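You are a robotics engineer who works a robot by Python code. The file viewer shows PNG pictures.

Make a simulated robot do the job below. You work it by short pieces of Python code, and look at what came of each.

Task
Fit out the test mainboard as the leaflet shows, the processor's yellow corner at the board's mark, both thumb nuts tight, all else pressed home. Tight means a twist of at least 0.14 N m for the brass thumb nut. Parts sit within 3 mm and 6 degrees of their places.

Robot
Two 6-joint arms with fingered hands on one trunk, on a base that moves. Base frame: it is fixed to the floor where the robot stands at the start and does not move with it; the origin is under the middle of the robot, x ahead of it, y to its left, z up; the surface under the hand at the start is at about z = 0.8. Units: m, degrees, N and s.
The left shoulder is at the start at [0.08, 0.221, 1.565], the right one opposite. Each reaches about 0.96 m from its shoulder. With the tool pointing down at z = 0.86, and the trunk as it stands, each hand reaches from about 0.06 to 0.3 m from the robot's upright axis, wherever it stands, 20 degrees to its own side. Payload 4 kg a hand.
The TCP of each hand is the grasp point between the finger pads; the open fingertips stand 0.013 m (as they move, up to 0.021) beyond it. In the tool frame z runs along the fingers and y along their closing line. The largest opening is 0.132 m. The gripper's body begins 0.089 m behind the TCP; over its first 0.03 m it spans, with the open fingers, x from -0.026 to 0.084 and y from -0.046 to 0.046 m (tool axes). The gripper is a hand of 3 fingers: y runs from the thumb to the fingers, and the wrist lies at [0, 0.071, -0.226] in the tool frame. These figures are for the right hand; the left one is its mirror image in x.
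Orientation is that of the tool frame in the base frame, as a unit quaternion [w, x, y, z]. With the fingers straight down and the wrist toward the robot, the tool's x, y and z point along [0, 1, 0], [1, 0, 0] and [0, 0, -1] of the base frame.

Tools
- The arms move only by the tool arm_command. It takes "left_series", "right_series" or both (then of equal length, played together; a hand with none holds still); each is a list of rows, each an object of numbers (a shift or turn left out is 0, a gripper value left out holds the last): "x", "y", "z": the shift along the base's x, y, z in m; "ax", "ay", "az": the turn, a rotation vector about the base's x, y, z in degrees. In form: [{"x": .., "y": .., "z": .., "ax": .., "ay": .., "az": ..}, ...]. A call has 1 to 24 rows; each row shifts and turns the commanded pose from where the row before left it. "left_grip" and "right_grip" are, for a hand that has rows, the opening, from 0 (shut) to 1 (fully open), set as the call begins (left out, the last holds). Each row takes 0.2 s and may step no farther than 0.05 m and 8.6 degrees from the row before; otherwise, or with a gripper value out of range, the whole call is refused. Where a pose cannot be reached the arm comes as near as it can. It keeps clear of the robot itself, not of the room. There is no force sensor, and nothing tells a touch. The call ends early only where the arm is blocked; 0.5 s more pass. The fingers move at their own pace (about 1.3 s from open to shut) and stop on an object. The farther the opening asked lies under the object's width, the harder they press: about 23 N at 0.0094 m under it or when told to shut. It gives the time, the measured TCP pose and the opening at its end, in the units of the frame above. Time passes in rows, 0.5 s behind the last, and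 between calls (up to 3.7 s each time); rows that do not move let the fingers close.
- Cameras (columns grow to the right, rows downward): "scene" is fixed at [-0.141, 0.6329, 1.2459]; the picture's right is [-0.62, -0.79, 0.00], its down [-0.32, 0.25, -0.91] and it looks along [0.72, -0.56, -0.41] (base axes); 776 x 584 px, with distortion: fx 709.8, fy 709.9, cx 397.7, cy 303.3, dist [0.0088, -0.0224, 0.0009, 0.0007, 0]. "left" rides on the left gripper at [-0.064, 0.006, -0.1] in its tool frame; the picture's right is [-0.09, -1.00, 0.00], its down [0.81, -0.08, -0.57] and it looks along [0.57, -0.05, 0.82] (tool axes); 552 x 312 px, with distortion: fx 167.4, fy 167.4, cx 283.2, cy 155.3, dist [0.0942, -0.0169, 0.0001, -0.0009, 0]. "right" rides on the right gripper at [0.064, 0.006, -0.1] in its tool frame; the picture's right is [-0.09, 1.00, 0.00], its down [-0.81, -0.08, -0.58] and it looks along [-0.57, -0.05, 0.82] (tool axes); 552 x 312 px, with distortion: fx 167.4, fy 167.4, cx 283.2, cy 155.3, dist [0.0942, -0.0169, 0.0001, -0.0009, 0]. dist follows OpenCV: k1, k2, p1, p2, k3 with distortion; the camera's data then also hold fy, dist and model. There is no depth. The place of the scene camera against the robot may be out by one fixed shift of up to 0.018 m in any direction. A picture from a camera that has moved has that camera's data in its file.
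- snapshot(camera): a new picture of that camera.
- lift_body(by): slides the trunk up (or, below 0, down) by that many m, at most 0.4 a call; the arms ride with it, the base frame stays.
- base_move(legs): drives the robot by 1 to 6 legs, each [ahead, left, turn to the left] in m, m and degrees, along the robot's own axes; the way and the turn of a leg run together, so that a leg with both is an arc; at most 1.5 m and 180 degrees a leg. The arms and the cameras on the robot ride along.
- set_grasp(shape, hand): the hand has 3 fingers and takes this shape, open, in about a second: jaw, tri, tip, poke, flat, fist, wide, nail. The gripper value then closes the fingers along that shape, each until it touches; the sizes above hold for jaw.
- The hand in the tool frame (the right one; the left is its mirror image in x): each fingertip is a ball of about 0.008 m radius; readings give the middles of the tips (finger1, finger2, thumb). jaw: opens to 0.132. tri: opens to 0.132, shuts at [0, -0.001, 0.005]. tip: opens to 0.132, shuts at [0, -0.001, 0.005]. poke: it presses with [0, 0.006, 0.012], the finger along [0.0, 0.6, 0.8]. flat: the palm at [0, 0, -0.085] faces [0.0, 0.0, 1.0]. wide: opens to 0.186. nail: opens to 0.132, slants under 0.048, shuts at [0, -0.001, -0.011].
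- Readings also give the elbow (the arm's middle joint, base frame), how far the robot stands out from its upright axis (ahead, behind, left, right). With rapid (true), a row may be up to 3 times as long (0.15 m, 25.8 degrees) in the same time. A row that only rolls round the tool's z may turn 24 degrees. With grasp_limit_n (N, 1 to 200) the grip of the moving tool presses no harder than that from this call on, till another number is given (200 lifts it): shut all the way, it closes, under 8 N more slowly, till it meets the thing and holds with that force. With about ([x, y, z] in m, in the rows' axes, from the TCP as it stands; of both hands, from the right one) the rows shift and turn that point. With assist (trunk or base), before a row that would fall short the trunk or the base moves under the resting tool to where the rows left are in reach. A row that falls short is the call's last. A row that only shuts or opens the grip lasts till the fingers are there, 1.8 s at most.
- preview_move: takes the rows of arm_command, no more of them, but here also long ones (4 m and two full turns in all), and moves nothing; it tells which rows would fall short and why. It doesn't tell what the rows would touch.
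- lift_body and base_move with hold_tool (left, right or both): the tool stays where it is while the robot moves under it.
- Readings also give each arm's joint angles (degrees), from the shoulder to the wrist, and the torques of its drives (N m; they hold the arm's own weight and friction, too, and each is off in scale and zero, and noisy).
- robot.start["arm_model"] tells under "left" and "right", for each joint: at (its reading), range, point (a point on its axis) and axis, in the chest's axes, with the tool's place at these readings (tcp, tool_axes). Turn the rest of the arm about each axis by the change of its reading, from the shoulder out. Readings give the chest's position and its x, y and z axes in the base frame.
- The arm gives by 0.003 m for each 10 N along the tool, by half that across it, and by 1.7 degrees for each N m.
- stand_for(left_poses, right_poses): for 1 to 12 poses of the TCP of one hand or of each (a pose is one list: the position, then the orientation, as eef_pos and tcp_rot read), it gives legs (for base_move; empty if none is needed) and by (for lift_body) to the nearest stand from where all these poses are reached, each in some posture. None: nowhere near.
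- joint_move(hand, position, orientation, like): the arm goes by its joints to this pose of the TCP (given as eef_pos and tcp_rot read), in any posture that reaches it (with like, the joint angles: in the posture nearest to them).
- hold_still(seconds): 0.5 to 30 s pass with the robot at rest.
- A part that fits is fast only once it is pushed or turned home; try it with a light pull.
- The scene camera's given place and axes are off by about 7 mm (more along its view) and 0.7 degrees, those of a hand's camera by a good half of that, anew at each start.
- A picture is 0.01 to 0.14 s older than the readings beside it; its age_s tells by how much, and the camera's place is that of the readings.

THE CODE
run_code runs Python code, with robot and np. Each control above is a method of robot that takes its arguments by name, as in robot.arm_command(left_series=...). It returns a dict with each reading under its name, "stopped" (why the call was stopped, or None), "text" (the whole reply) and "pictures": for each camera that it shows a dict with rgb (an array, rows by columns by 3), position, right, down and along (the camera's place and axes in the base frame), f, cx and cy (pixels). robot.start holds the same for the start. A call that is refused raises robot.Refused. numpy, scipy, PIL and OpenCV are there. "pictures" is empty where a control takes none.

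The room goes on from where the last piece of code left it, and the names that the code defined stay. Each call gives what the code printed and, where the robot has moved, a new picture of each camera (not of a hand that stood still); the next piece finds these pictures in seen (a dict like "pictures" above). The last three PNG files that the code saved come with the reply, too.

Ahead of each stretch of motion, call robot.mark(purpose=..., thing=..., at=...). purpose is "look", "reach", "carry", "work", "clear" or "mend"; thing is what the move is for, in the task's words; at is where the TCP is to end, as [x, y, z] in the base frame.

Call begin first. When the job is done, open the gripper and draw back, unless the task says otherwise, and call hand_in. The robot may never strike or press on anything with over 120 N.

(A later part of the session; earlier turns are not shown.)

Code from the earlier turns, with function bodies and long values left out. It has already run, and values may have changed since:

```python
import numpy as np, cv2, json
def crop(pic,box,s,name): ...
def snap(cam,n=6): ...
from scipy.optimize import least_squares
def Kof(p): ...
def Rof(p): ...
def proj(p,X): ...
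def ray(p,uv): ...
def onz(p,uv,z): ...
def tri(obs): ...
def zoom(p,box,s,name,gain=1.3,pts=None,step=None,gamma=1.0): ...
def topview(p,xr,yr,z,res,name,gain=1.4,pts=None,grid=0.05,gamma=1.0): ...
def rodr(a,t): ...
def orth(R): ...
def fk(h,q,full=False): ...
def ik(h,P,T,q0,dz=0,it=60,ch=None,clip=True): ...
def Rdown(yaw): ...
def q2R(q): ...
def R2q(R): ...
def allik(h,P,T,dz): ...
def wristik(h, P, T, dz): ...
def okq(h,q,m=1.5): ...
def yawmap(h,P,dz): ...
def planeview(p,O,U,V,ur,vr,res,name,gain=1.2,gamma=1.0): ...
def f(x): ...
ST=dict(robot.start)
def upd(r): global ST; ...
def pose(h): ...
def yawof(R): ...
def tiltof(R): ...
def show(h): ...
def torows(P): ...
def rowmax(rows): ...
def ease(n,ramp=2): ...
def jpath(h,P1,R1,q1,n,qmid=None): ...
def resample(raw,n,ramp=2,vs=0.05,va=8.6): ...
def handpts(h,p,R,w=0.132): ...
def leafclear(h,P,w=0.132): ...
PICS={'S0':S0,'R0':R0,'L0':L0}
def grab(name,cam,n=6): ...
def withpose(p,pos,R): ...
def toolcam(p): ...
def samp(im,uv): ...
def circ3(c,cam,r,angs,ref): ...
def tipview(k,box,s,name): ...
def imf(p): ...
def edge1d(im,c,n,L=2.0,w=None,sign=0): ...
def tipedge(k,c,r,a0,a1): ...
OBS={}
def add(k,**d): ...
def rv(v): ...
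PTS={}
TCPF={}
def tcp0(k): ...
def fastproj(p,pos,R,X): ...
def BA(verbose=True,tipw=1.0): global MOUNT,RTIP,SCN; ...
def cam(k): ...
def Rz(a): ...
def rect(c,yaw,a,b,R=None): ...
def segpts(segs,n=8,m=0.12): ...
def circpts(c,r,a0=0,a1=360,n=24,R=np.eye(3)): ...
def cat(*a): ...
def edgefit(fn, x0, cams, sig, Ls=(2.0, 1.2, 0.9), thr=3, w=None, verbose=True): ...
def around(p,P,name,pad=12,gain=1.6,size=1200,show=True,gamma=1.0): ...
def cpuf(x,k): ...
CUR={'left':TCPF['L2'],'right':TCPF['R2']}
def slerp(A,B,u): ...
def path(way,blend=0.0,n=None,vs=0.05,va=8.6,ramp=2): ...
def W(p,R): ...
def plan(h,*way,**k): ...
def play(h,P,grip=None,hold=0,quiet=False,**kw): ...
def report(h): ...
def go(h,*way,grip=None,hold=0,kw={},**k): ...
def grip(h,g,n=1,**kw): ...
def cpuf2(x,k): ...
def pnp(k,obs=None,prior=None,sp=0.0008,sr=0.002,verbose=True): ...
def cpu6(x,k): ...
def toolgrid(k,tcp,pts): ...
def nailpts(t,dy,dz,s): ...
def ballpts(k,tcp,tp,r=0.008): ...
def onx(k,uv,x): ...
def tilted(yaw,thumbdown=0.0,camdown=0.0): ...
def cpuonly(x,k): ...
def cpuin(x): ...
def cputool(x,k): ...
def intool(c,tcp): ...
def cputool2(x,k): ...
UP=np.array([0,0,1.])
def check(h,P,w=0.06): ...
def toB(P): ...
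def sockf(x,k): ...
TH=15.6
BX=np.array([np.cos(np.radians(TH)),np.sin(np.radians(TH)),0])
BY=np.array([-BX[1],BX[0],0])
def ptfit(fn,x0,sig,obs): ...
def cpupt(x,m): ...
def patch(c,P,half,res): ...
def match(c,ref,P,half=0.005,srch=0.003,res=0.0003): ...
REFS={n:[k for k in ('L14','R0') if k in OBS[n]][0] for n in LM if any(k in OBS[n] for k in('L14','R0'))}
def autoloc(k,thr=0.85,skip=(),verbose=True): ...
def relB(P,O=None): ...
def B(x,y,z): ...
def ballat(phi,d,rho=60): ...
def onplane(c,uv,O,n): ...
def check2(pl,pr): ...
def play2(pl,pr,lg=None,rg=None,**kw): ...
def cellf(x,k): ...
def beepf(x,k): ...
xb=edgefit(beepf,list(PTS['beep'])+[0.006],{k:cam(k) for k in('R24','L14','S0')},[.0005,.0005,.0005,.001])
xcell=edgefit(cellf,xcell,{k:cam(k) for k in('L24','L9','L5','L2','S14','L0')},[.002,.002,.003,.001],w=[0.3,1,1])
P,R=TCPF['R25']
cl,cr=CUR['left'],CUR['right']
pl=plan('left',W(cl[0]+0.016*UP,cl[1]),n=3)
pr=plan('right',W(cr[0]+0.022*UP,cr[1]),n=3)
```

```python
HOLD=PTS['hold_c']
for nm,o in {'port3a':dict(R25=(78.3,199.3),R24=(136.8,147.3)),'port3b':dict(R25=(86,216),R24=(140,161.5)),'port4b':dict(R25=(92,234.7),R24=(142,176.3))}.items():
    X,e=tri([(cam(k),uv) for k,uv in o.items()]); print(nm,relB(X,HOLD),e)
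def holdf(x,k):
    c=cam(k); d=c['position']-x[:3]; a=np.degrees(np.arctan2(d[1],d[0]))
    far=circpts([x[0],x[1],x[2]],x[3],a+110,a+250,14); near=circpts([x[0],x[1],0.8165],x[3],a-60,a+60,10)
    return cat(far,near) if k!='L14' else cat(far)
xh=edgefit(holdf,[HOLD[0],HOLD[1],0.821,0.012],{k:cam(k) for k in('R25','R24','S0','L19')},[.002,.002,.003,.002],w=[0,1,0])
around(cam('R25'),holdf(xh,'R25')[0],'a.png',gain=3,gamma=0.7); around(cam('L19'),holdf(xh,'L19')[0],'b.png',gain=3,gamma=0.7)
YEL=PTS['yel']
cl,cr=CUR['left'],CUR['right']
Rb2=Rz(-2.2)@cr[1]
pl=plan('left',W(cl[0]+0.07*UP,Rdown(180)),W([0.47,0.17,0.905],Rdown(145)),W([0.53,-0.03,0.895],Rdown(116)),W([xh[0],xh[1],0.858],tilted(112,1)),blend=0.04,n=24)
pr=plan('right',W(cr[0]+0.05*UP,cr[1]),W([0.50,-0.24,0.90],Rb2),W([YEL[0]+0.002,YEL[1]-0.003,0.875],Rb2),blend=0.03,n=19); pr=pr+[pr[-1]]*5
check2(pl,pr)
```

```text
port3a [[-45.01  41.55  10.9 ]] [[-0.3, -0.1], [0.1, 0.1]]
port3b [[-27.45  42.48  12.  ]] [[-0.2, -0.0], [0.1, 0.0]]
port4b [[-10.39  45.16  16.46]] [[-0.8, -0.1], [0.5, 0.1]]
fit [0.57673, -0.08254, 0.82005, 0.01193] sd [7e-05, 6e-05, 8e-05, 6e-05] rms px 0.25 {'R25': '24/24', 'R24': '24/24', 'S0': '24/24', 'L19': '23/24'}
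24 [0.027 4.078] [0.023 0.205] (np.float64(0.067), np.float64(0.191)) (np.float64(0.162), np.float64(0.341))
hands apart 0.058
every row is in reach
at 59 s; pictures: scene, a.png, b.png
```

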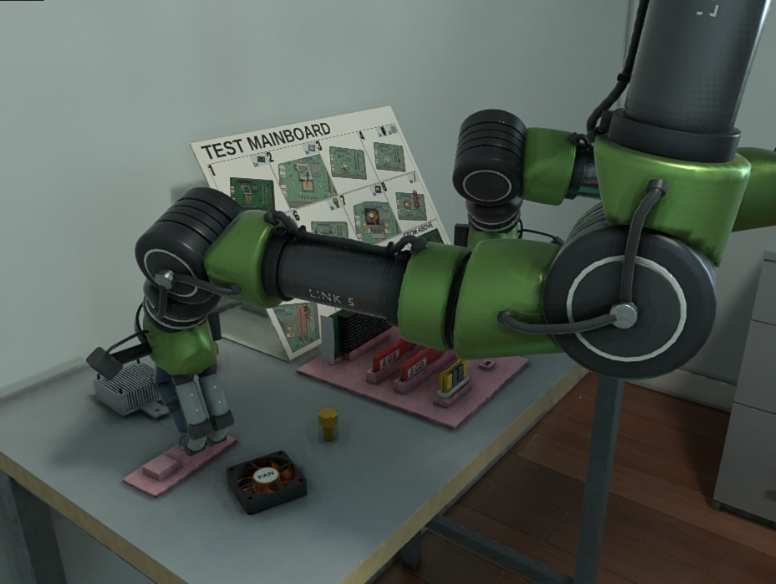

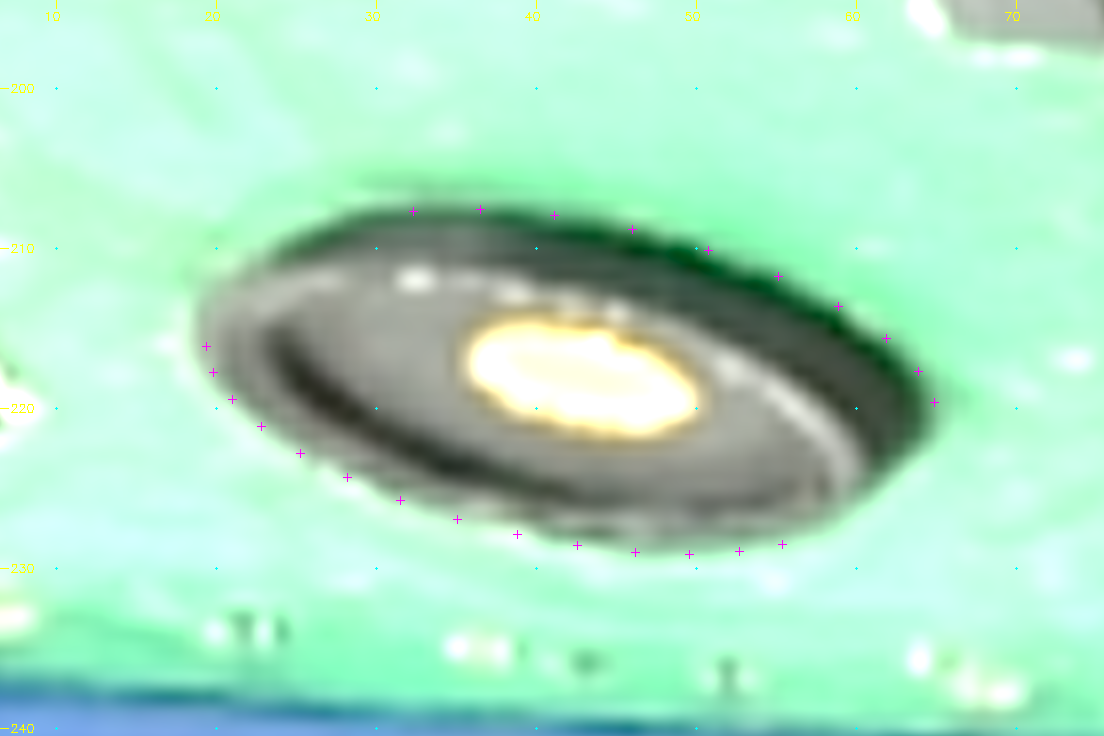

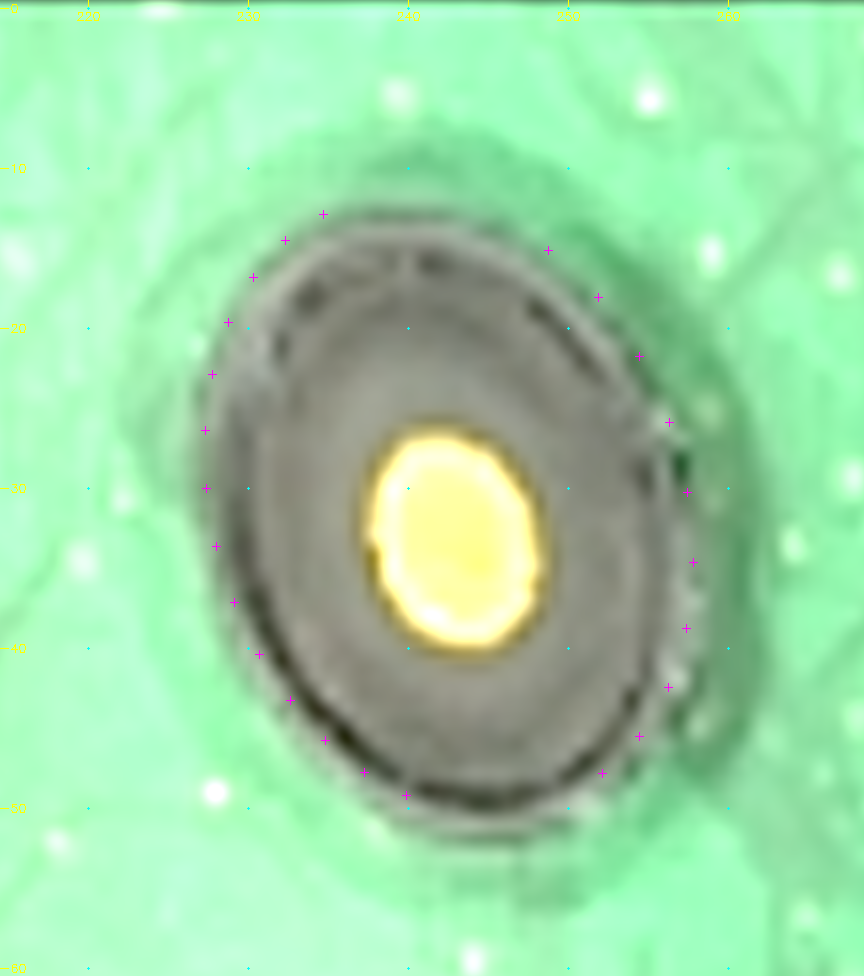

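```python
pl=plan('left',W(cl[0]+0.07*UP,Rdown(180)),W([0.47,0.17,0.905],Rdown(143)),W([0.53,-0.03,0.895],Rdown(112)),W([HOLD[0],HOLD[1],0.858],tilted(105.6,1)),blend=0.04,n=24)
play2(pl,pr)
grab('L28','left',10); grab('R28','right',14); grab('S28','scene',10)
zoom(L28,(225,85,345,185),11,'a.png',1.9,gamma=0.8); zoom(R28,(245,90,335,170),14,'b.png',1.6,gamma=0.75); zoom(S28,(555,225,625,290),18,'c.png',1.6,gamma=0.8)
```

```text
left t=65.6 p=[ 0.5763 -0.0836  0.8583] err(mm)=[ 0.5 -0.9  0.3] yaw=105.52 tilt=[0.02 0.7 ] w=0.0081 q=[-26.7, 24.0, 0.0, 68.9, 30.4, -67.1, 126.7] stop=None
   > left joints allow a turn about the tool's z of: [80.0, -30.0]
   > right joints allow a turn about the tool's z of: [60.0, -40.0]
right t=65.6 p=[ 0.5156 -0.2802  0.8757] err(mm)=[-0.1 -0.6  0.7] yaw=125.42 tilt=[-1.31  2.23] w=0.0022 q=[1.5, 2.9, 0.0, 100.5, -29.3, -80.0, -127.7] stop=None
   > left joints allow a turn about the tool's z of: [80.0, -30.0]
   > right joints allow a turn about the tool's z of: [60.0, -40.0]
at 66 s; pictures: scene, right, left, a.png, b.png, c.png
```

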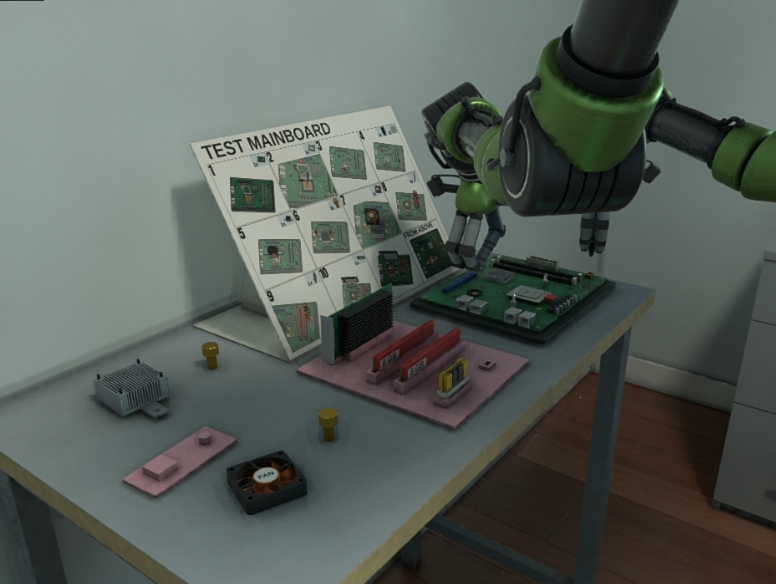

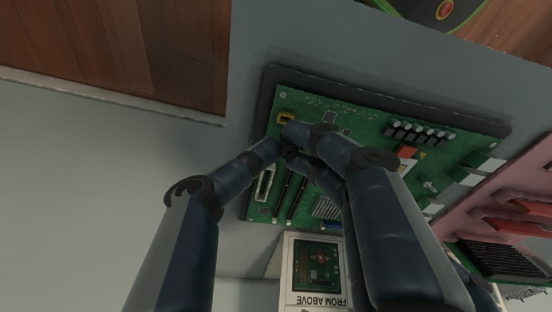

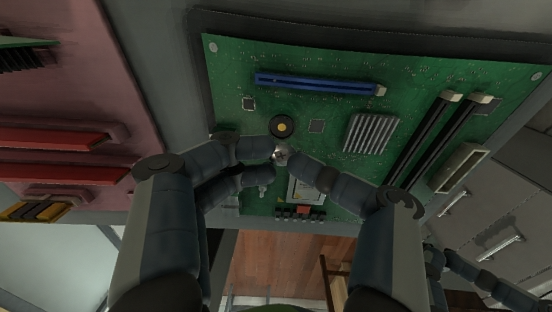

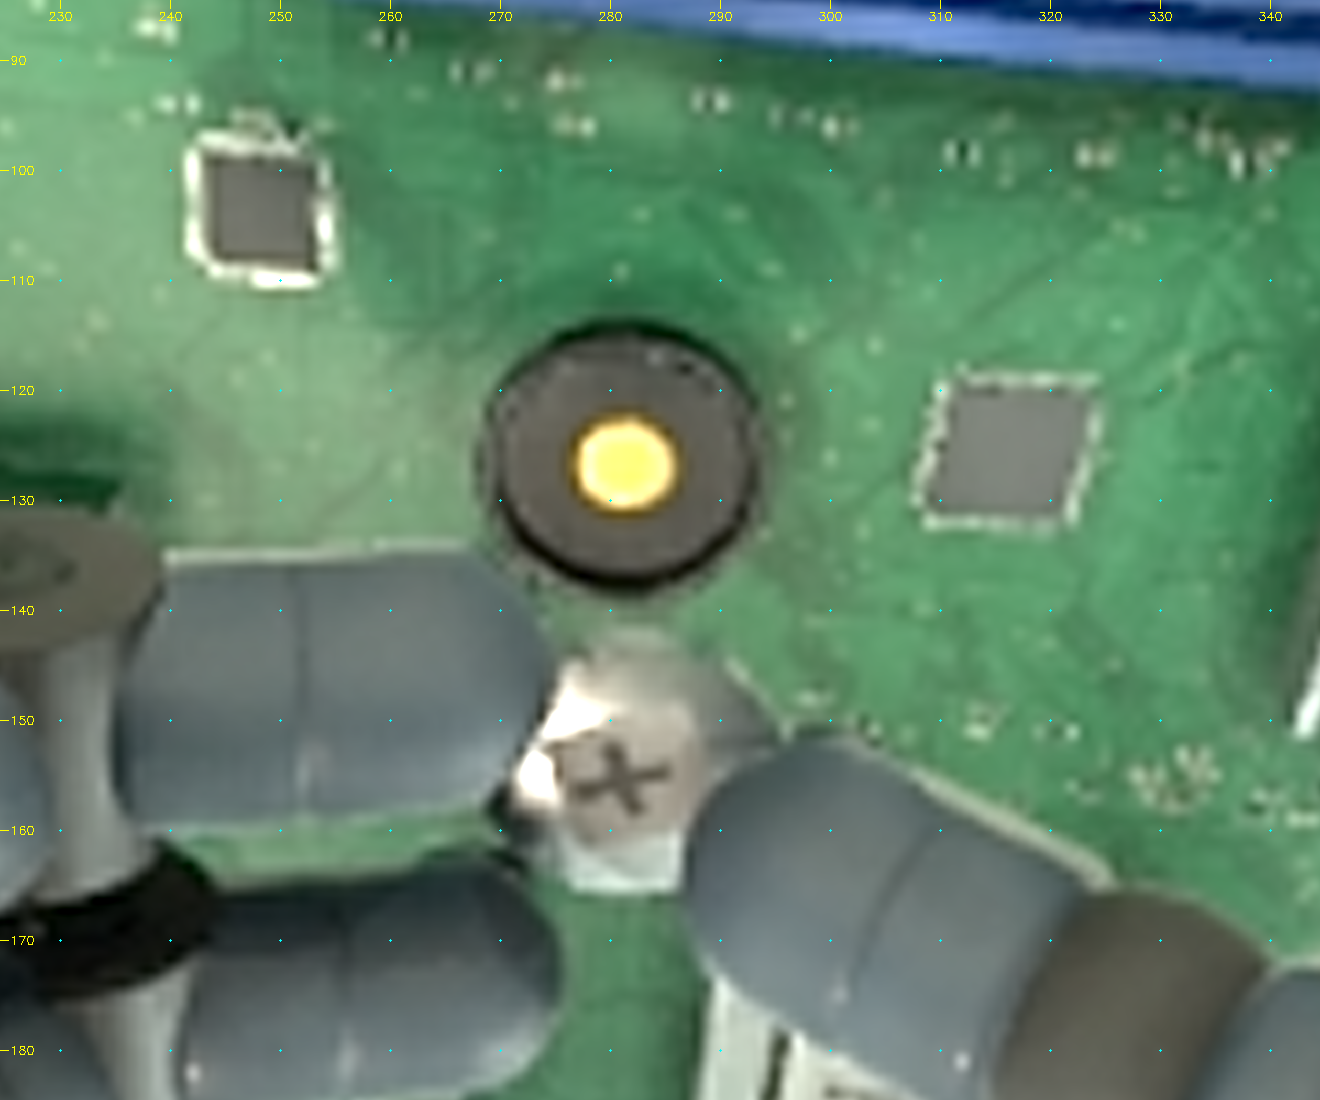

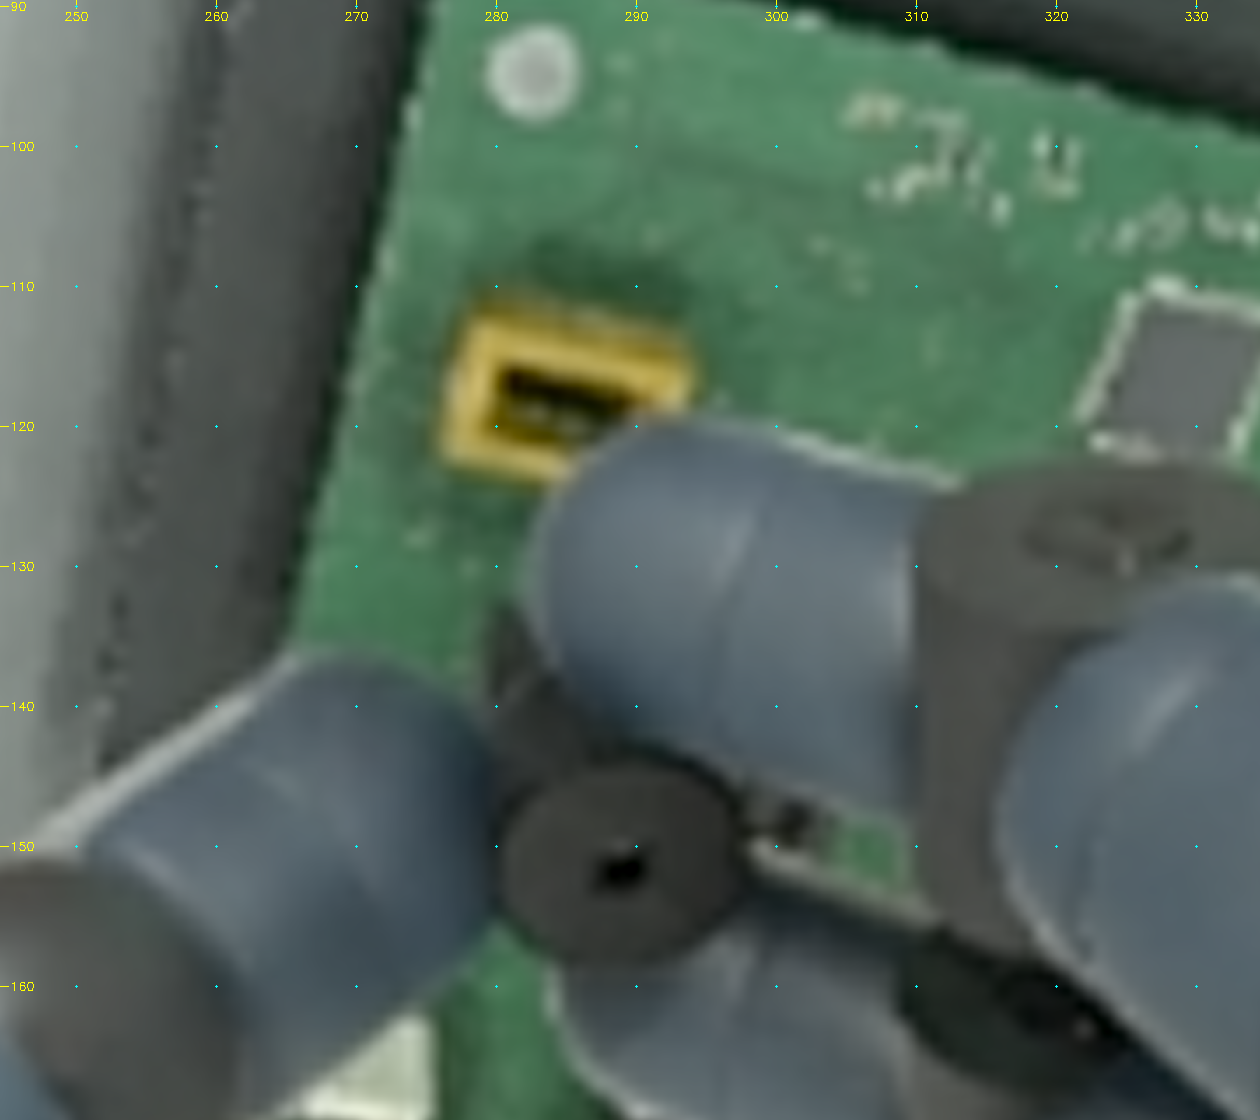

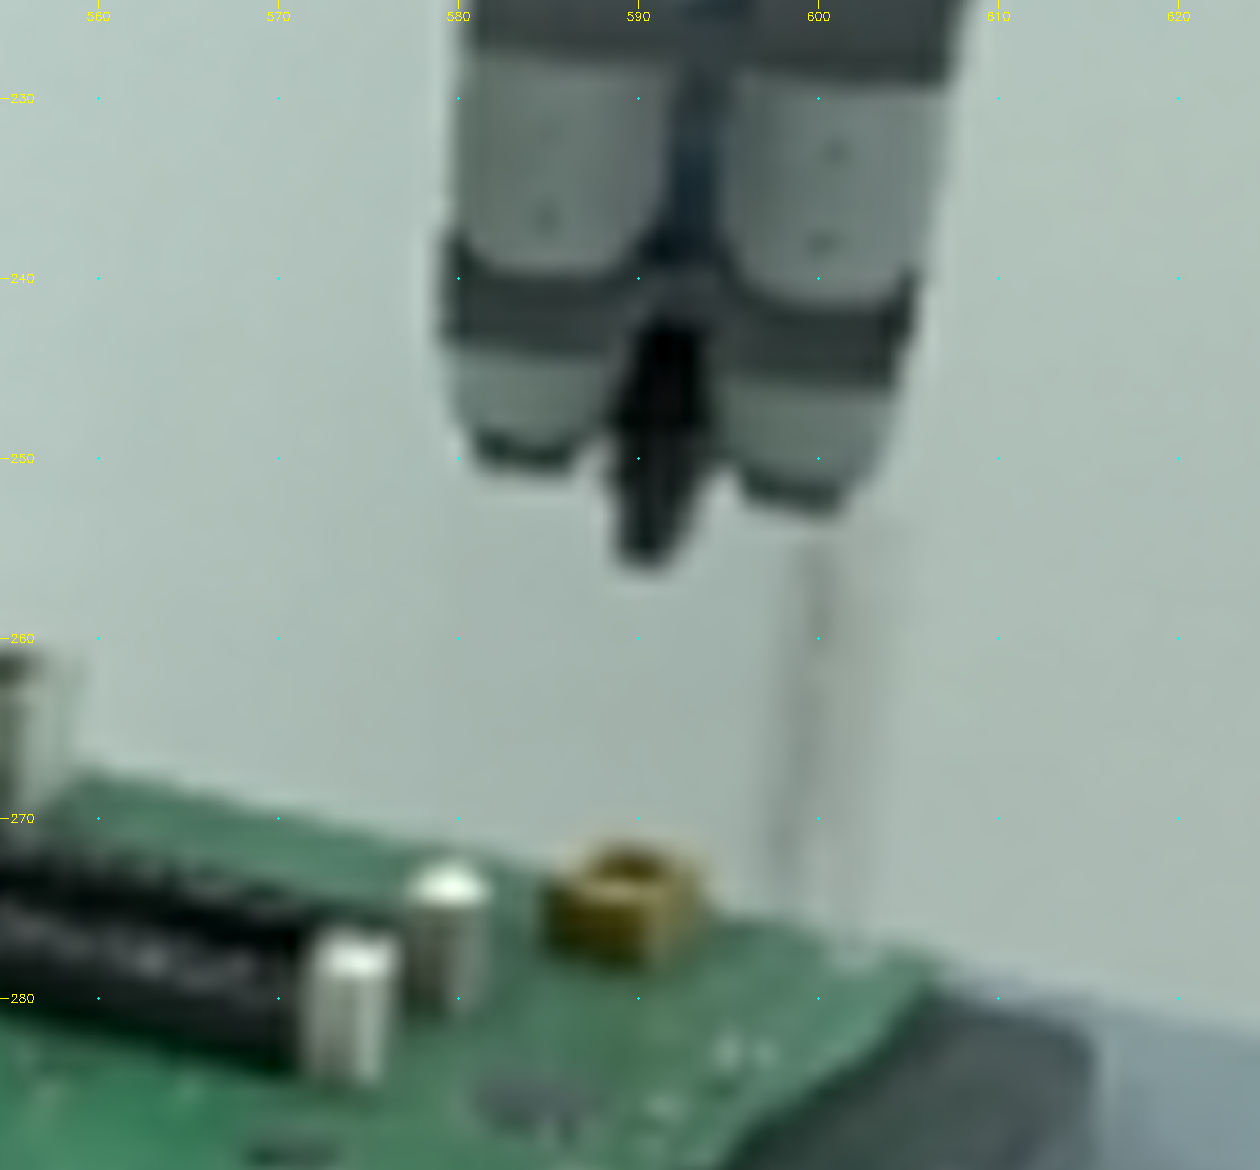

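```python
zoom(R28,(235,150,350,240),11,'a.png',1.6,gamma=0.8); zoom(L28,(195,30,400,115),8,'b.png',1.7); zoom(L28,(380,60,552,200),8,'c.png',1.7)
add('R28',screwNR=(282.7,94.7),chipC=(328.8,116.7)); autoloc('R28',thr=0.85,skip=('yel',))
add('L28',chipD=(316,125.4),chipE=(248.2,103.5)); autoloc('L28',thr=0.85)
Rm=Rz(17.8)
for x in (-0.0035,-0.003,-0.0025): print('corner',Rm.T@(onplane(cam('R25'),(279.5,133.8),xb[:3]+x*Rm[:,0],Rm[:,0])-xb[:3]))
```

```text
{'screwNR': 0.94, 'atxFL': 0.89, 'screwFR': 0.94, 'pci_l': 0.97, 'latch_b1': 0.9}
R28 tcp [ 0.5167 -0.28    0.8753] d [ 0.1  0.1 -1. ] yaw 125.40 [-1.34  2.28] {'latch_b1': [-0.0, 0.2], 'pci_l': [-0.1, -0.1], 'screwNR': [-0.2, 0.2], 'screwFR': [0.1, 0.2], 'chipC': [0.2, -0.0], 'atxFL': [0.1, -0.7]}
{'hold_c': 0.97, 'atxFR': 0.91, 'mark': 0.96, 'pci_l': 0.9, 'latch_a1': 0.93, 'smd7': 0.88, 'smd13': 0.92}
L28 tcp [ 0.5748 -0.0836  0.8589] d [-1.2  0.1  0.5] yaw 105.66 [-0.22  0.65] {'hold_c': [-0.2, 0.1], 'mark': [0.0, 0.4], 'pci_l': [-0.1, 0.1], 'latch_a1': [-0.7, -0.4], 'chipD': [0.1, 0.1], 'atxFR': [0.2, 0.2], 'smd7': [0.2, -0.2], 'smd13': [0.2, 0.1], 'chipE': [0.1, -0.2]}
corner [-0.0035 -0.0057 -0.0189]
corner [-0.003  -0.0055 -0.0199]
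corner [-0.0025 -0.0053 -0.0209]
at 66 s; pictures: a.png, b.png, c.png
```

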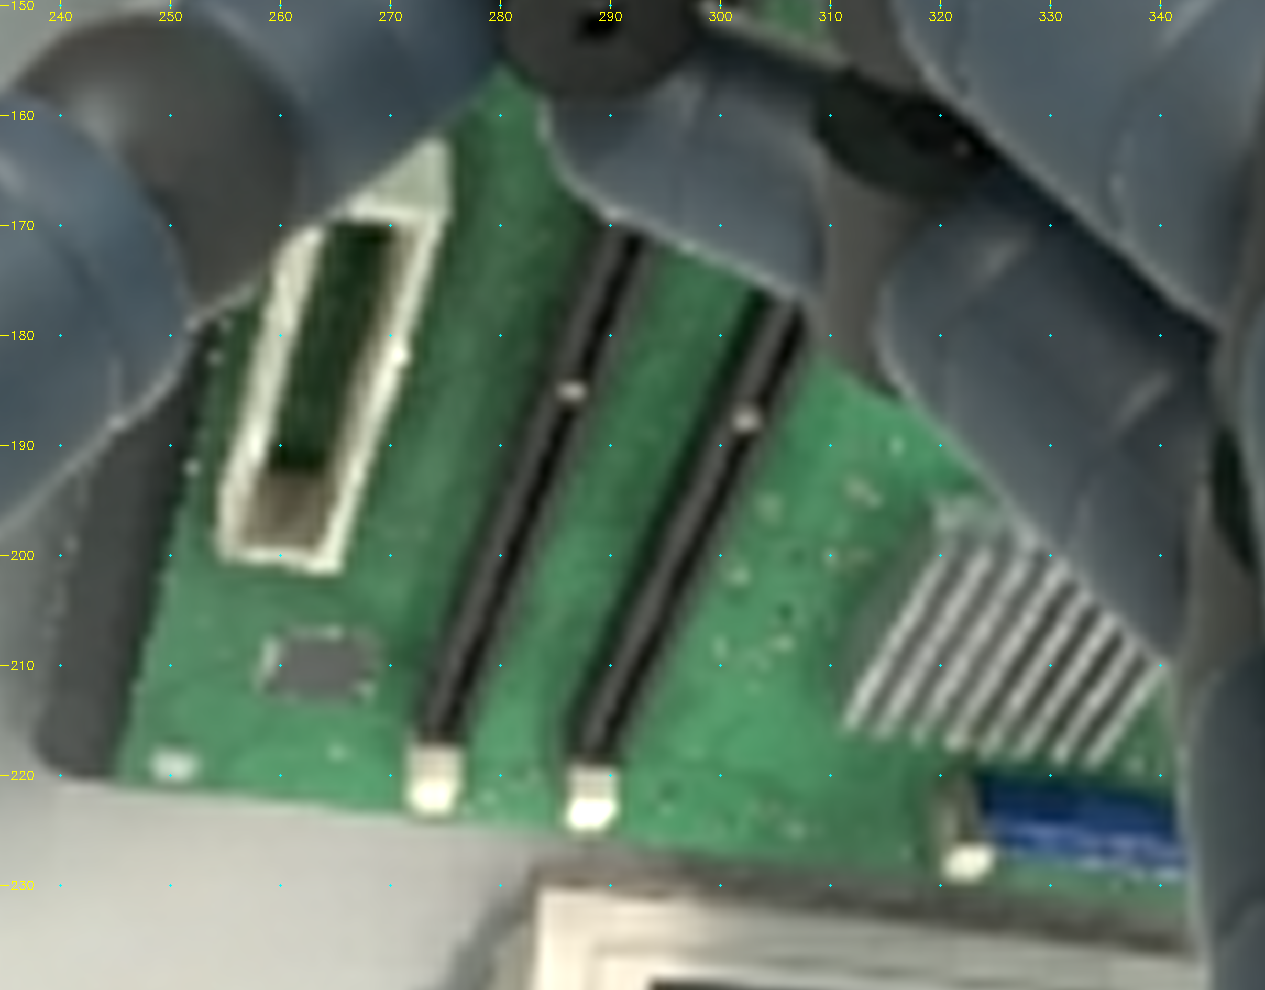

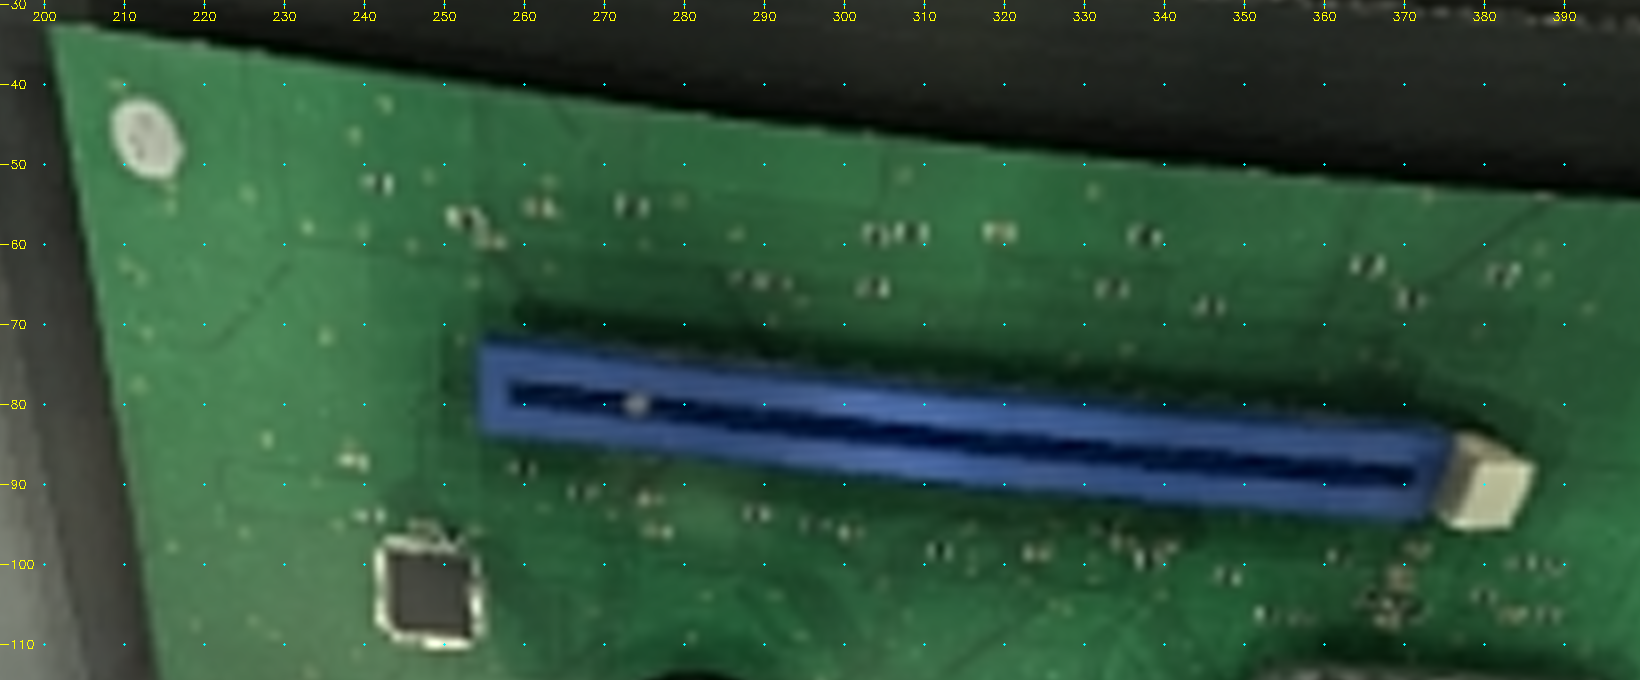

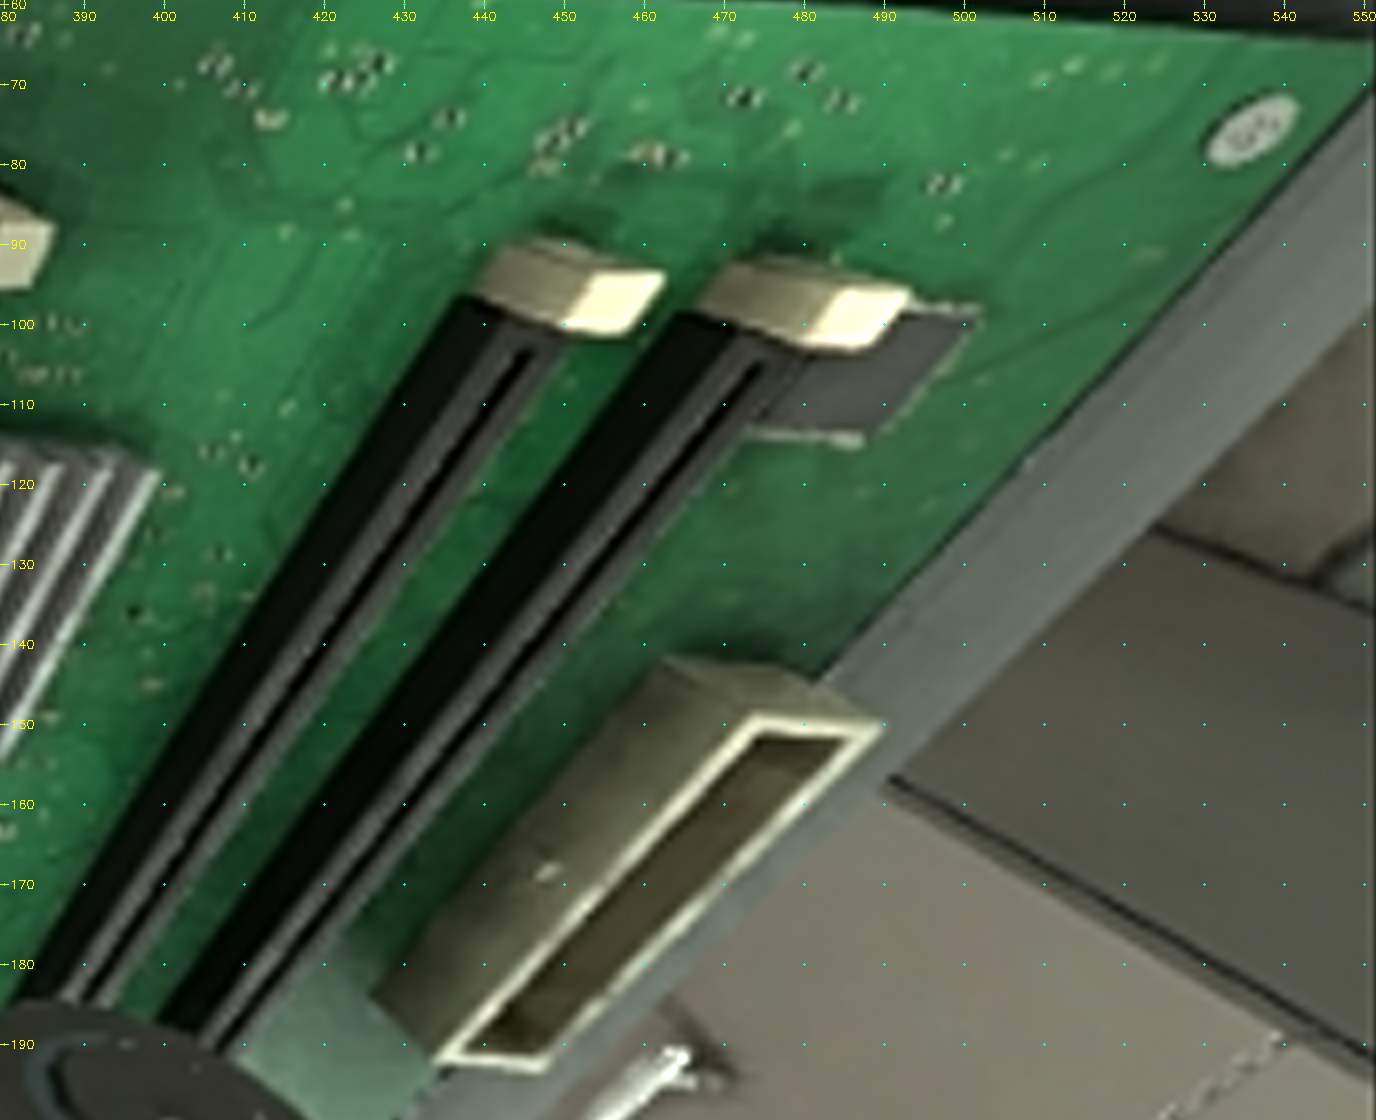

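```python
add('L28',screwFL=(212.7,46.9),screwFR=(536,75.9),latch_a1=(456.2,97.4),latch_b1=(486.5,99.2),pci_l=(380.7,91.3),atxFL=(473,148.7),atxFR=(490.3,149.8),atxNL=(433.5,192.3),atxNR=(447.3,193.5))
add('R28',key_a=(302.3,187.6),key_b=(286.5,185),latch_a1=(288.2,223.3),latch_b1=(273.7,221.8),screwFR=(250.3,219.2),pci_l=(322.5,227.8),atxFL=(265.3,201.8),atxFR=(254.4,200.5),atxNL=(275.3,168.5),yel=(284.9,119.0))
OBS['mark'].pop('L28',None)
s=BA(); SOCK=PTS['sock_c']+np.array([-0.0003,0.0001,-0.0002])
for n in ('yel','hold_c','stud1','stud2','key_a','key_b','latch_a0','latch_a1','latch_b0','latch_b1','pci_l','atxFL','atxFR','atxNL','atxNR','screwFL','screwFR','screwNR'): print(n,PTS[n],relB(PTS[n]))
f=lambda s,a,b:(s[0]+(s[1]-s[0])*a,s[0]+(s[1]-s[0])*b)
def yelf(x,k):
    o=rect(x[:3],TH,x[3],x[4]); i=rect(x[:3],TH,x[5],x[6])
    if k=='R28': return segpts([o[2],f(o[3],0,0.45),f(o[0],0.55,1),i[2],f(i[1],0.1,1)],5)
    if k in('L14','L19'): return segpts([o[1],o[2],i[0],i[3]],5)
    if k=='L22': return segpts([o[1],o[2],i[0],i[3]],5)
    if k=='R2': return segpts([o[0],o[2],o[3],i[1],i[2]],5)
xy=edgefit(yelf,list(PTS['yel'])+[0.0095,0.0145,0.0055,0.0105],{k:cam(k) for k in('R28','L14','L22','R2')},[.001]*7,w=[1,0.5,-0.3],Ls=(1.2,1,0.8))
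around(cam('R28'),yelf(xy,'R28')[0],'a.png',gain=1.5); around(cam('L22'),yelf(xy,'L22')[0],'b.png',gain=1.8)
```

```text
scene [  1.9191  -8.5127 -14.3279] [ 0.6262 -0.0897  0.0486]
left mm [-5.62 -0.78 -2.46] +- [0.33 0.36 0.45] deg [-0.12  0.11  0.09] +- [0.09 0.09 0.09]
right mm [-0.37 -0.24  3.  ] +- [0.39 0.36 0.49] deg [ 0.04  0.39 -0.21] +- [0.12 0.1  0.09]
rtip 0.008240144306399669
L0 rms 0.20 [] [0.1 0.1 0.5]
L1 rms 0.24 [] [ 0.  -0.  -0.2]
L10 rms 0.17 [] [-0.4  0.3 -0.6]
L11 rms 0.07 [] [-0.7 -0.2  0.1]
L13 rms 0.27 [] [ 0.5 -0.8 -0.3]
L14 rms 0.22 [] [ 0.1 -0.4 -0.1]
L15 rms 0.19 [] [-0.3  0.2 -0. ]
L16 rms 0.18 [] [-0.1  0.4 -0.2]
L17 rms 0.10 [] [-0.2  0.2  0.3]
L18 rms 0.06 [] [-0.2  0.1  0.3]
L19 rms 0.14 [] [0.1 0.5 0.3]
L2 rms 0.26 [] [-0.  -0.1  0.4]
L21 rms 0.10 [] [ 0.8  0.5 -1. ]
L22 rms 0.13 [] [ 0.2 -0.1 -0.2]
L24 rms 0.47 [('mat3', [-0.5, 0.7])] [-0.3  0.3  0.6]
L25 rms 0.26 [] [-0.  -0.  -0.3]
L28 rms 0.15 [] [-0.8  0.2  0.7]
L3 rms 0.24 [] [0.3 0.  0.3]
L4 rms 0.34 [] [ 0.5  0.8 -0.4]
L5 rms 0.18 [] [-0.1 -0.1  0.1]
L8 rms 0.17 [] [ 0.2 -0.4 -0.3]
L9 rms 0.21 [] [-0.1 -0.2  0. ]
R0 rms 0.37 [] [ 0.5 -0.9  0.3]
R2 rms 0.33 [] [-0.3 -0.2 -0. ]
R24 rms 0.15 [] [1.1 0.4 0.4]
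R25 rms 0.14 [] [-0.6 -0.9 -0.3]
R28 rms 0.22 [] [ 0.2 -0.1 -0.6]
S0 rms 0.27 [('ihs4', [1.0, -0.1])] 
yel [ 0.5136 -0.2767  0.8239] [[ -39.17 -133.15    4.02]]
hold_c [ 0.5761 -0.0827  0.8184] [[73.13 36.88 -1.49]]
stud1 [ 0.5018 -0.0881  0.8395] [[ 0.14 51.65 19.58]]
stud2 [ 0.5294 -0.1877  0.8393] [[ -0.05 -51.75  19.37]]
key_a [ 0.5826 -0.2099  0.8227] [[ 45.18 -87.41   2.81]]
key_b [ 0.5886 -0.2298  0.8221] [[  45.66 -108.23    2.2 ]]
latch_a0 [ 0.5073 -0.2305  0.8287] [[-32.84 -87.02   8.78]]
latch_a1 [ 0.6473 -0.192   0.8288] [[112.34 -87.6    8.94]]
latch_b0 [ 0.5129 -0.2504  0.8287] [[ -32.83 -107.61    8.77]]
latch_b1 [ 0.653  -0.2122  0.8289] [[ 112.45 -108.56    8.99]]
pci_l [ 0.6336 -0.1399  0.8286] [[113.15 -33.67   8.67]]
atxFL [ 0.6198 -0.2428  0.8293] [[  72.16 -129.07    9.39]]
atxFR [ 0.6235 -0.2564  0.8294] [[  72.1  -143.17    9.45]]
atxNL [ 0.5669 -0.2577  0.8292] [[  17.2  -129.21    9.34]]
atxNR [ 0.5709 -0.2709  0.8294] [[  17.55 -143.06    9.44]]
screwFL [ 0.615  -0.0167  0.8175] [[128.41  89.97  -2.42]]
screwFR [ 0.6765 -0.2389  0.8183] [[ 127.82 -140.57   -1.64]]
screwNR [ 0.497  -0.2884  0.8177] [[ -58.38 -140.     -2.2 ]]
fit [0.5135, -0.27662, 0.82386, 0.01027, 0.01521, 0.00494, 0.01015] sd [6e-05, 6e-05, 9e-05, 0.0002, 0.00014, 0.00018, 0.00018] rms px 0.15 {'R28': '25/25', 'L14': '20/20', 'L22': '20/20', 'R2': '25/25'}
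at 66 s; pictures: a.png, b.png
```

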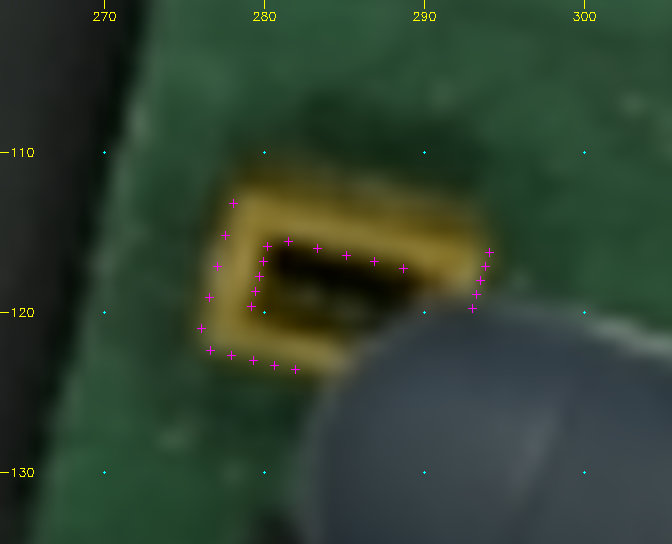

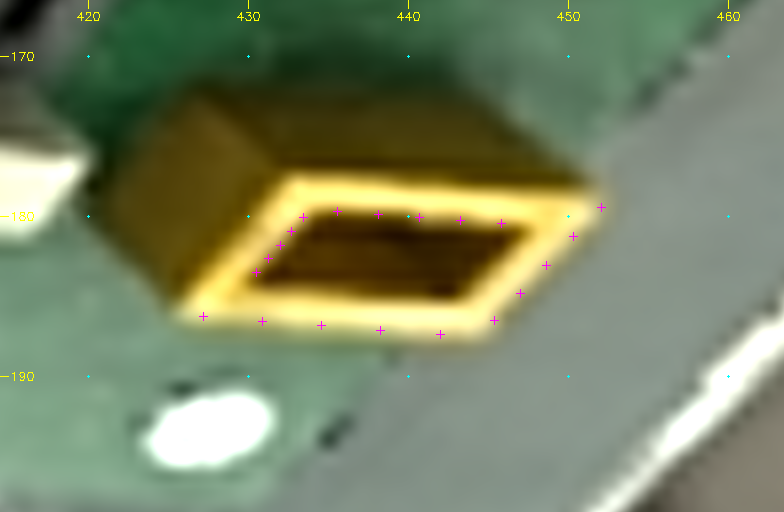

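```python
YEL=xy[:3].copy()
def rowedges(p,v,u0,u1):
    im=imf(p); a,_=edge1d(im,(u0,v),(1,0),1.6,[1,1,1],-1); b,_=edge1d(im,(u1,v),(1,0),1.6,[1,1,1],1)
    return (None if a is None else round(u0+a,2),None if b is None else round(u1+b,2))
for v in (251,252,253,254,255): print(v,rowedges(S28,v,588.3,593.3))
print([round(256+edge1d(imf(S28),(u,256),(0,1),2,[1,1,1],1)[0],2) for u in(589.5,590.5,591.5)])
def bpose(x): return np.array(x[:3]),rv(np.radians([x[3],x[4],0]))@Rz(x[5])
def bpt(x,m): c,R=bpose(x); return c+R@np.array(m)
def beepfit(kr,ks,top,corner,mids,tong=0.0255):
    P,R=TCPF[kr]; cR,cS=cam(kr),cam(ks)
    yaw0=17.8+yawof(R)-127.36
    def res(x):
        r=[(proj(cR,bpt(x,[0,0,0]))[0]-top)/0.25,(proj(cR,bpt(x,[-0.003,-0.0055,-0.0199]))[0]-corner)/0.35]
        for (u,v) in mids:
            a,b=proj(cS,[bpt(x,[0,0,-0.01]),bpt(x,[0,0,-0.03])]); r.append([(a[0]+(b[0]-a[0])*(v-a[1])/(b[1]-a[1])-u)/0.15])
        g=R.T@(bpt(x,[0,0,-0.006])-P); r.append([g[0]/0.0005,(R.T@(x[:3]-P))[2]/0.0007+0.0011/0.0007,(x[5]-yaw0)/1.5,x[3]/4,x[4]/4])
        return np.concatenate(r)
    s=least_squares(res,list(P+R@[0,0.003,-0.001])+[0,0,yaw0],x_scale=[1e-3]*3+[1]*3); x=s.x
    print('res',s.fun.round(1)); c,Rb_=bpose(x); print('top',relB(c,YEL),'tongue end',relB(bpt(x,[0,0,-tong]),YEL),'axis lean board x,y deg',np.degrees([Rb_[:,2]@BX,Rb_[:,2]@BY]).round(1),'yaw',round(x[5],1))
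    return x
xbp=beepfit('R28','S28',(288.9,151.6),(279.8,132.7),[(591.1,251.5),(590.6,255)])
box=lambda x,a,b,z:[bpt(x,[i*a,j*b,z]) for i in(-1,1) for j in(-1,1)]
zoom(S28,(578,238,604,280),26,'a.png',1.5,proj(cam('S28'),box(xbp,0.003,0.0055,-0.0199)+box(xbp,0.0023,0.0048,-0.0255)+[A for A,_ in rect(YEL,TH,0.01,0.015)]+[YEL]))
```

```text
251 (np.float64(588.17), np.float64(593.86))
252 (np.float64(588.51), np.float64(593.49))
253 (np.float64(588.68), np.float64(593.19))
254 (np.float64(588.65), np.float64(592.74))
255 (np.float64(588.65), np.float64(592.29))
[np.float64(256.01), np.float64(256.19), np.float64(256.01)]
res [-0.1 -0.3  0.2  0.3 -0.3  0.5 -0.6 -0.3 -0.1 -0.5 -0.4]
top [[ 1.11 -0.22 53.43]] tongue end [[ 1.47 -1.29 27.95]] axis lean board x,y deg [-0.8  2.4] yaw 15.7
at 66 s; pictures: a.png
```

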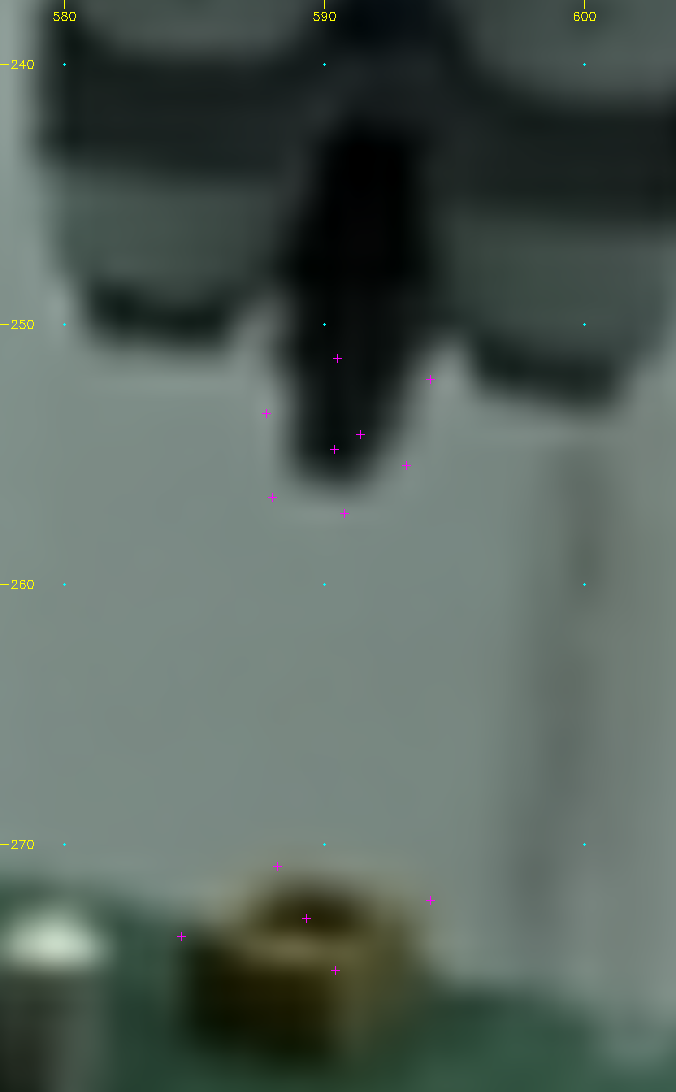

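```python
def holdf(x,k):
    c=cam(k); d=c['position']-x[:3]; a=np.degrees(np.arctan2(d[1],d[0]))
    far=circpts([x[0],x[1],x[2]],x[3],a+110,a+250,14); near=circpts([x[0],x[1],0.8167],x[3],a-60,a+60,10); gold=circpts([x[0],x[1],x[4]],x[5],n=16)
    return cat(far,near,gold) if k!='L28' else cat(near,gold)
xh=edgefit(holdf,list(PTS['hold_c'][:2])+[0.820,0.0122,0.8183,0.004],{k:cam(k) for k in('R25','R24','L28','L19')},[.002,.002,.003,.002,.002,.001],w=[0,1,0],Ls=(1.3,1,0.8))
def ontoolz(k,uv,z):
    c=toolcam(PICS[k]); d=ray(c,uv); return np.squeeze(c['position']+d*((z-c['position'][2])/d[:,2])[:,None])
P,R=TCPF['L25']; c25=R.T@(xcell[:3]-P); dplus=ontoolz('L28',(280.8,155.4),-0.004)-ontoolz('L25',(278.9,154.5),-0.004); cellin=c25+dplus; print('cell in tool',cellin)
CUR['left']=TCPF['L28']; CUR['right']=TCPF['R28']
Rh=tilted(105.6,0.7); HOLD=np.array([xh[0],xh[1],0.8202])
Pl=HOLD+(0.0034+0.004)*UP-Rh@cellin
def moveobj(tcp,obj,tgt):
    A=tgt[1]@obj[1].T; return (tgt[0]+A@(tcp[0]-obj[0]),A@tcp[1])
Tr=moveobj(CUR['right'],bpose(xbp),(YEL+(0.024+0.004)*UP,Rz(TH)))
print(Pl,Tr[0],tiltof(Tr[1]))
play2(plan('left',W(Pl,Rh),n=5),plan('right',Tr,n=5))
grab('L29','left',10); grab('R29','right',14); grab('S29','scene',10)
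autoloc('L29',thr=0.85); 
REFS.update({n:'R28' for n in ('screwNR','chipC','screwFR','latch_b1','latch_a1','pci_l','atxFL','atxFR')})
autoloc('R29',thr=0.85,skip=('yel',))
zoom(L29,(250,120,315,180),18,'a.png',1.9,proj(cam('L29'),np.vstack([circpts(HOLD,0.0122,n=20)[0]])),gamma=0.8); zoom(R29,(262,108,312,165),20,'b.png',1.8,proj(cam('R29'),segpts(rect(YEL,TH,0.01,0.015)+rect(YEL,TH,0.0054,0.0105),3,0)[0]),gamma=0.7); zoom(S29,(572,250,606,284),30,'c.png',1.6,gamma=0.8)
```

```text
fit [0.57633, -0.08269, 0.82023, 0.01227, 0.81834, 0.00391] sd [4e-05, 4e-05, 6e-05, 5e-05, 5e-05, 3e-05] rms px 0.22 {'R25': '40/40', 'R24': '40/40', 'L28': '26/26', 'L19': '38/40'}
cell in tool [-0.0006 -0.0006 -0.0035]
[ 0.5756 -0.0823  0.8241] [ 0.5156 -0.2802  0.8502] [-2.7611  4.3949]
left t=67.1 p=[ 0.5771 -0.0822  0.8228] err(mm)=[ 1.5  0.1 -1.3] yaw=105.52 tilt=[-0.09  0.68] w=0.0081 q=[-26.5, 25.2, 0.0, 61.0, 32.2, -61.6, 122.7] stop=None
   > left joints allow a turn about the tool's z of: [60.0, -30.0]
   > right joints allow a turn about the tool's z of: [60.0, -40.0]
right t=67.1 p=[ 0.5153 -0.2794  0.8478] err(mm)=[-0.3  0.8 -2.4] yaw=125.07 tilt=[-2.72  4.42] w=0.0022 q=[2.6, 3.3, 0.0, 96.1, -27.4, -77.5, -126.6] stop=None
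   > left joints allow a turn about the tool's z of: [60.0, -30.0]
   > right joints allow a turn about the tool's z of: [60.0, -40.0]
{'atxFL': 0.85, 'atxNR': 0.85, 'mark': 0.97, 'pci_l': 0.88, 'latch_a1': 0.92, 'smd13': 0.88}
L29 tcp [ 0.5779 -0.0825  0.8237] d [ 0.1 -0.3  0.5] yaw 105.66 [-0.11  0.72] {'mark': [0.2, 0.4], 'pci_l': [-0.5, 0.1], 'latch_a1': [0.3, -0.1], 'atxFL': [-0.2, 0.1], 'atxNR': [-0.1, -0.1], 'smd13': [0.4, -0.4]}
{'screwNR': 0.95, 'atxFL': 0.98, 'atxFR': 0.98, 'screwFR': 0.93, 'mark': 0.95, 'pci_l': 0.94, 'latch_a1': 0.95, 'latch_b1': 0.9, 'smd13': 0.85}
R29 tcp [ 0.5156 -0.2796  0.8485] d [ 0.6 -0.3  0.1] yaw 125.08 [-2.5   4.32] {'mark': [-0.3, -0.3], 'latch_b1': [-0.3, -0.1], 'pci_l': [0.2, -0.1], 'latch_a1': [-0.0, 0.1], 'screwNR': [0.1, -0.0], 'screwFR': [-0.1, 0.1], 'atxFL': [-0.0, 0.2], 'atxFR': [-0.2, -0.1], 'smd13': [0.9, 0.3]}
at 67 s; pictures: scene, right, left, a.png, b.png, c.png
```

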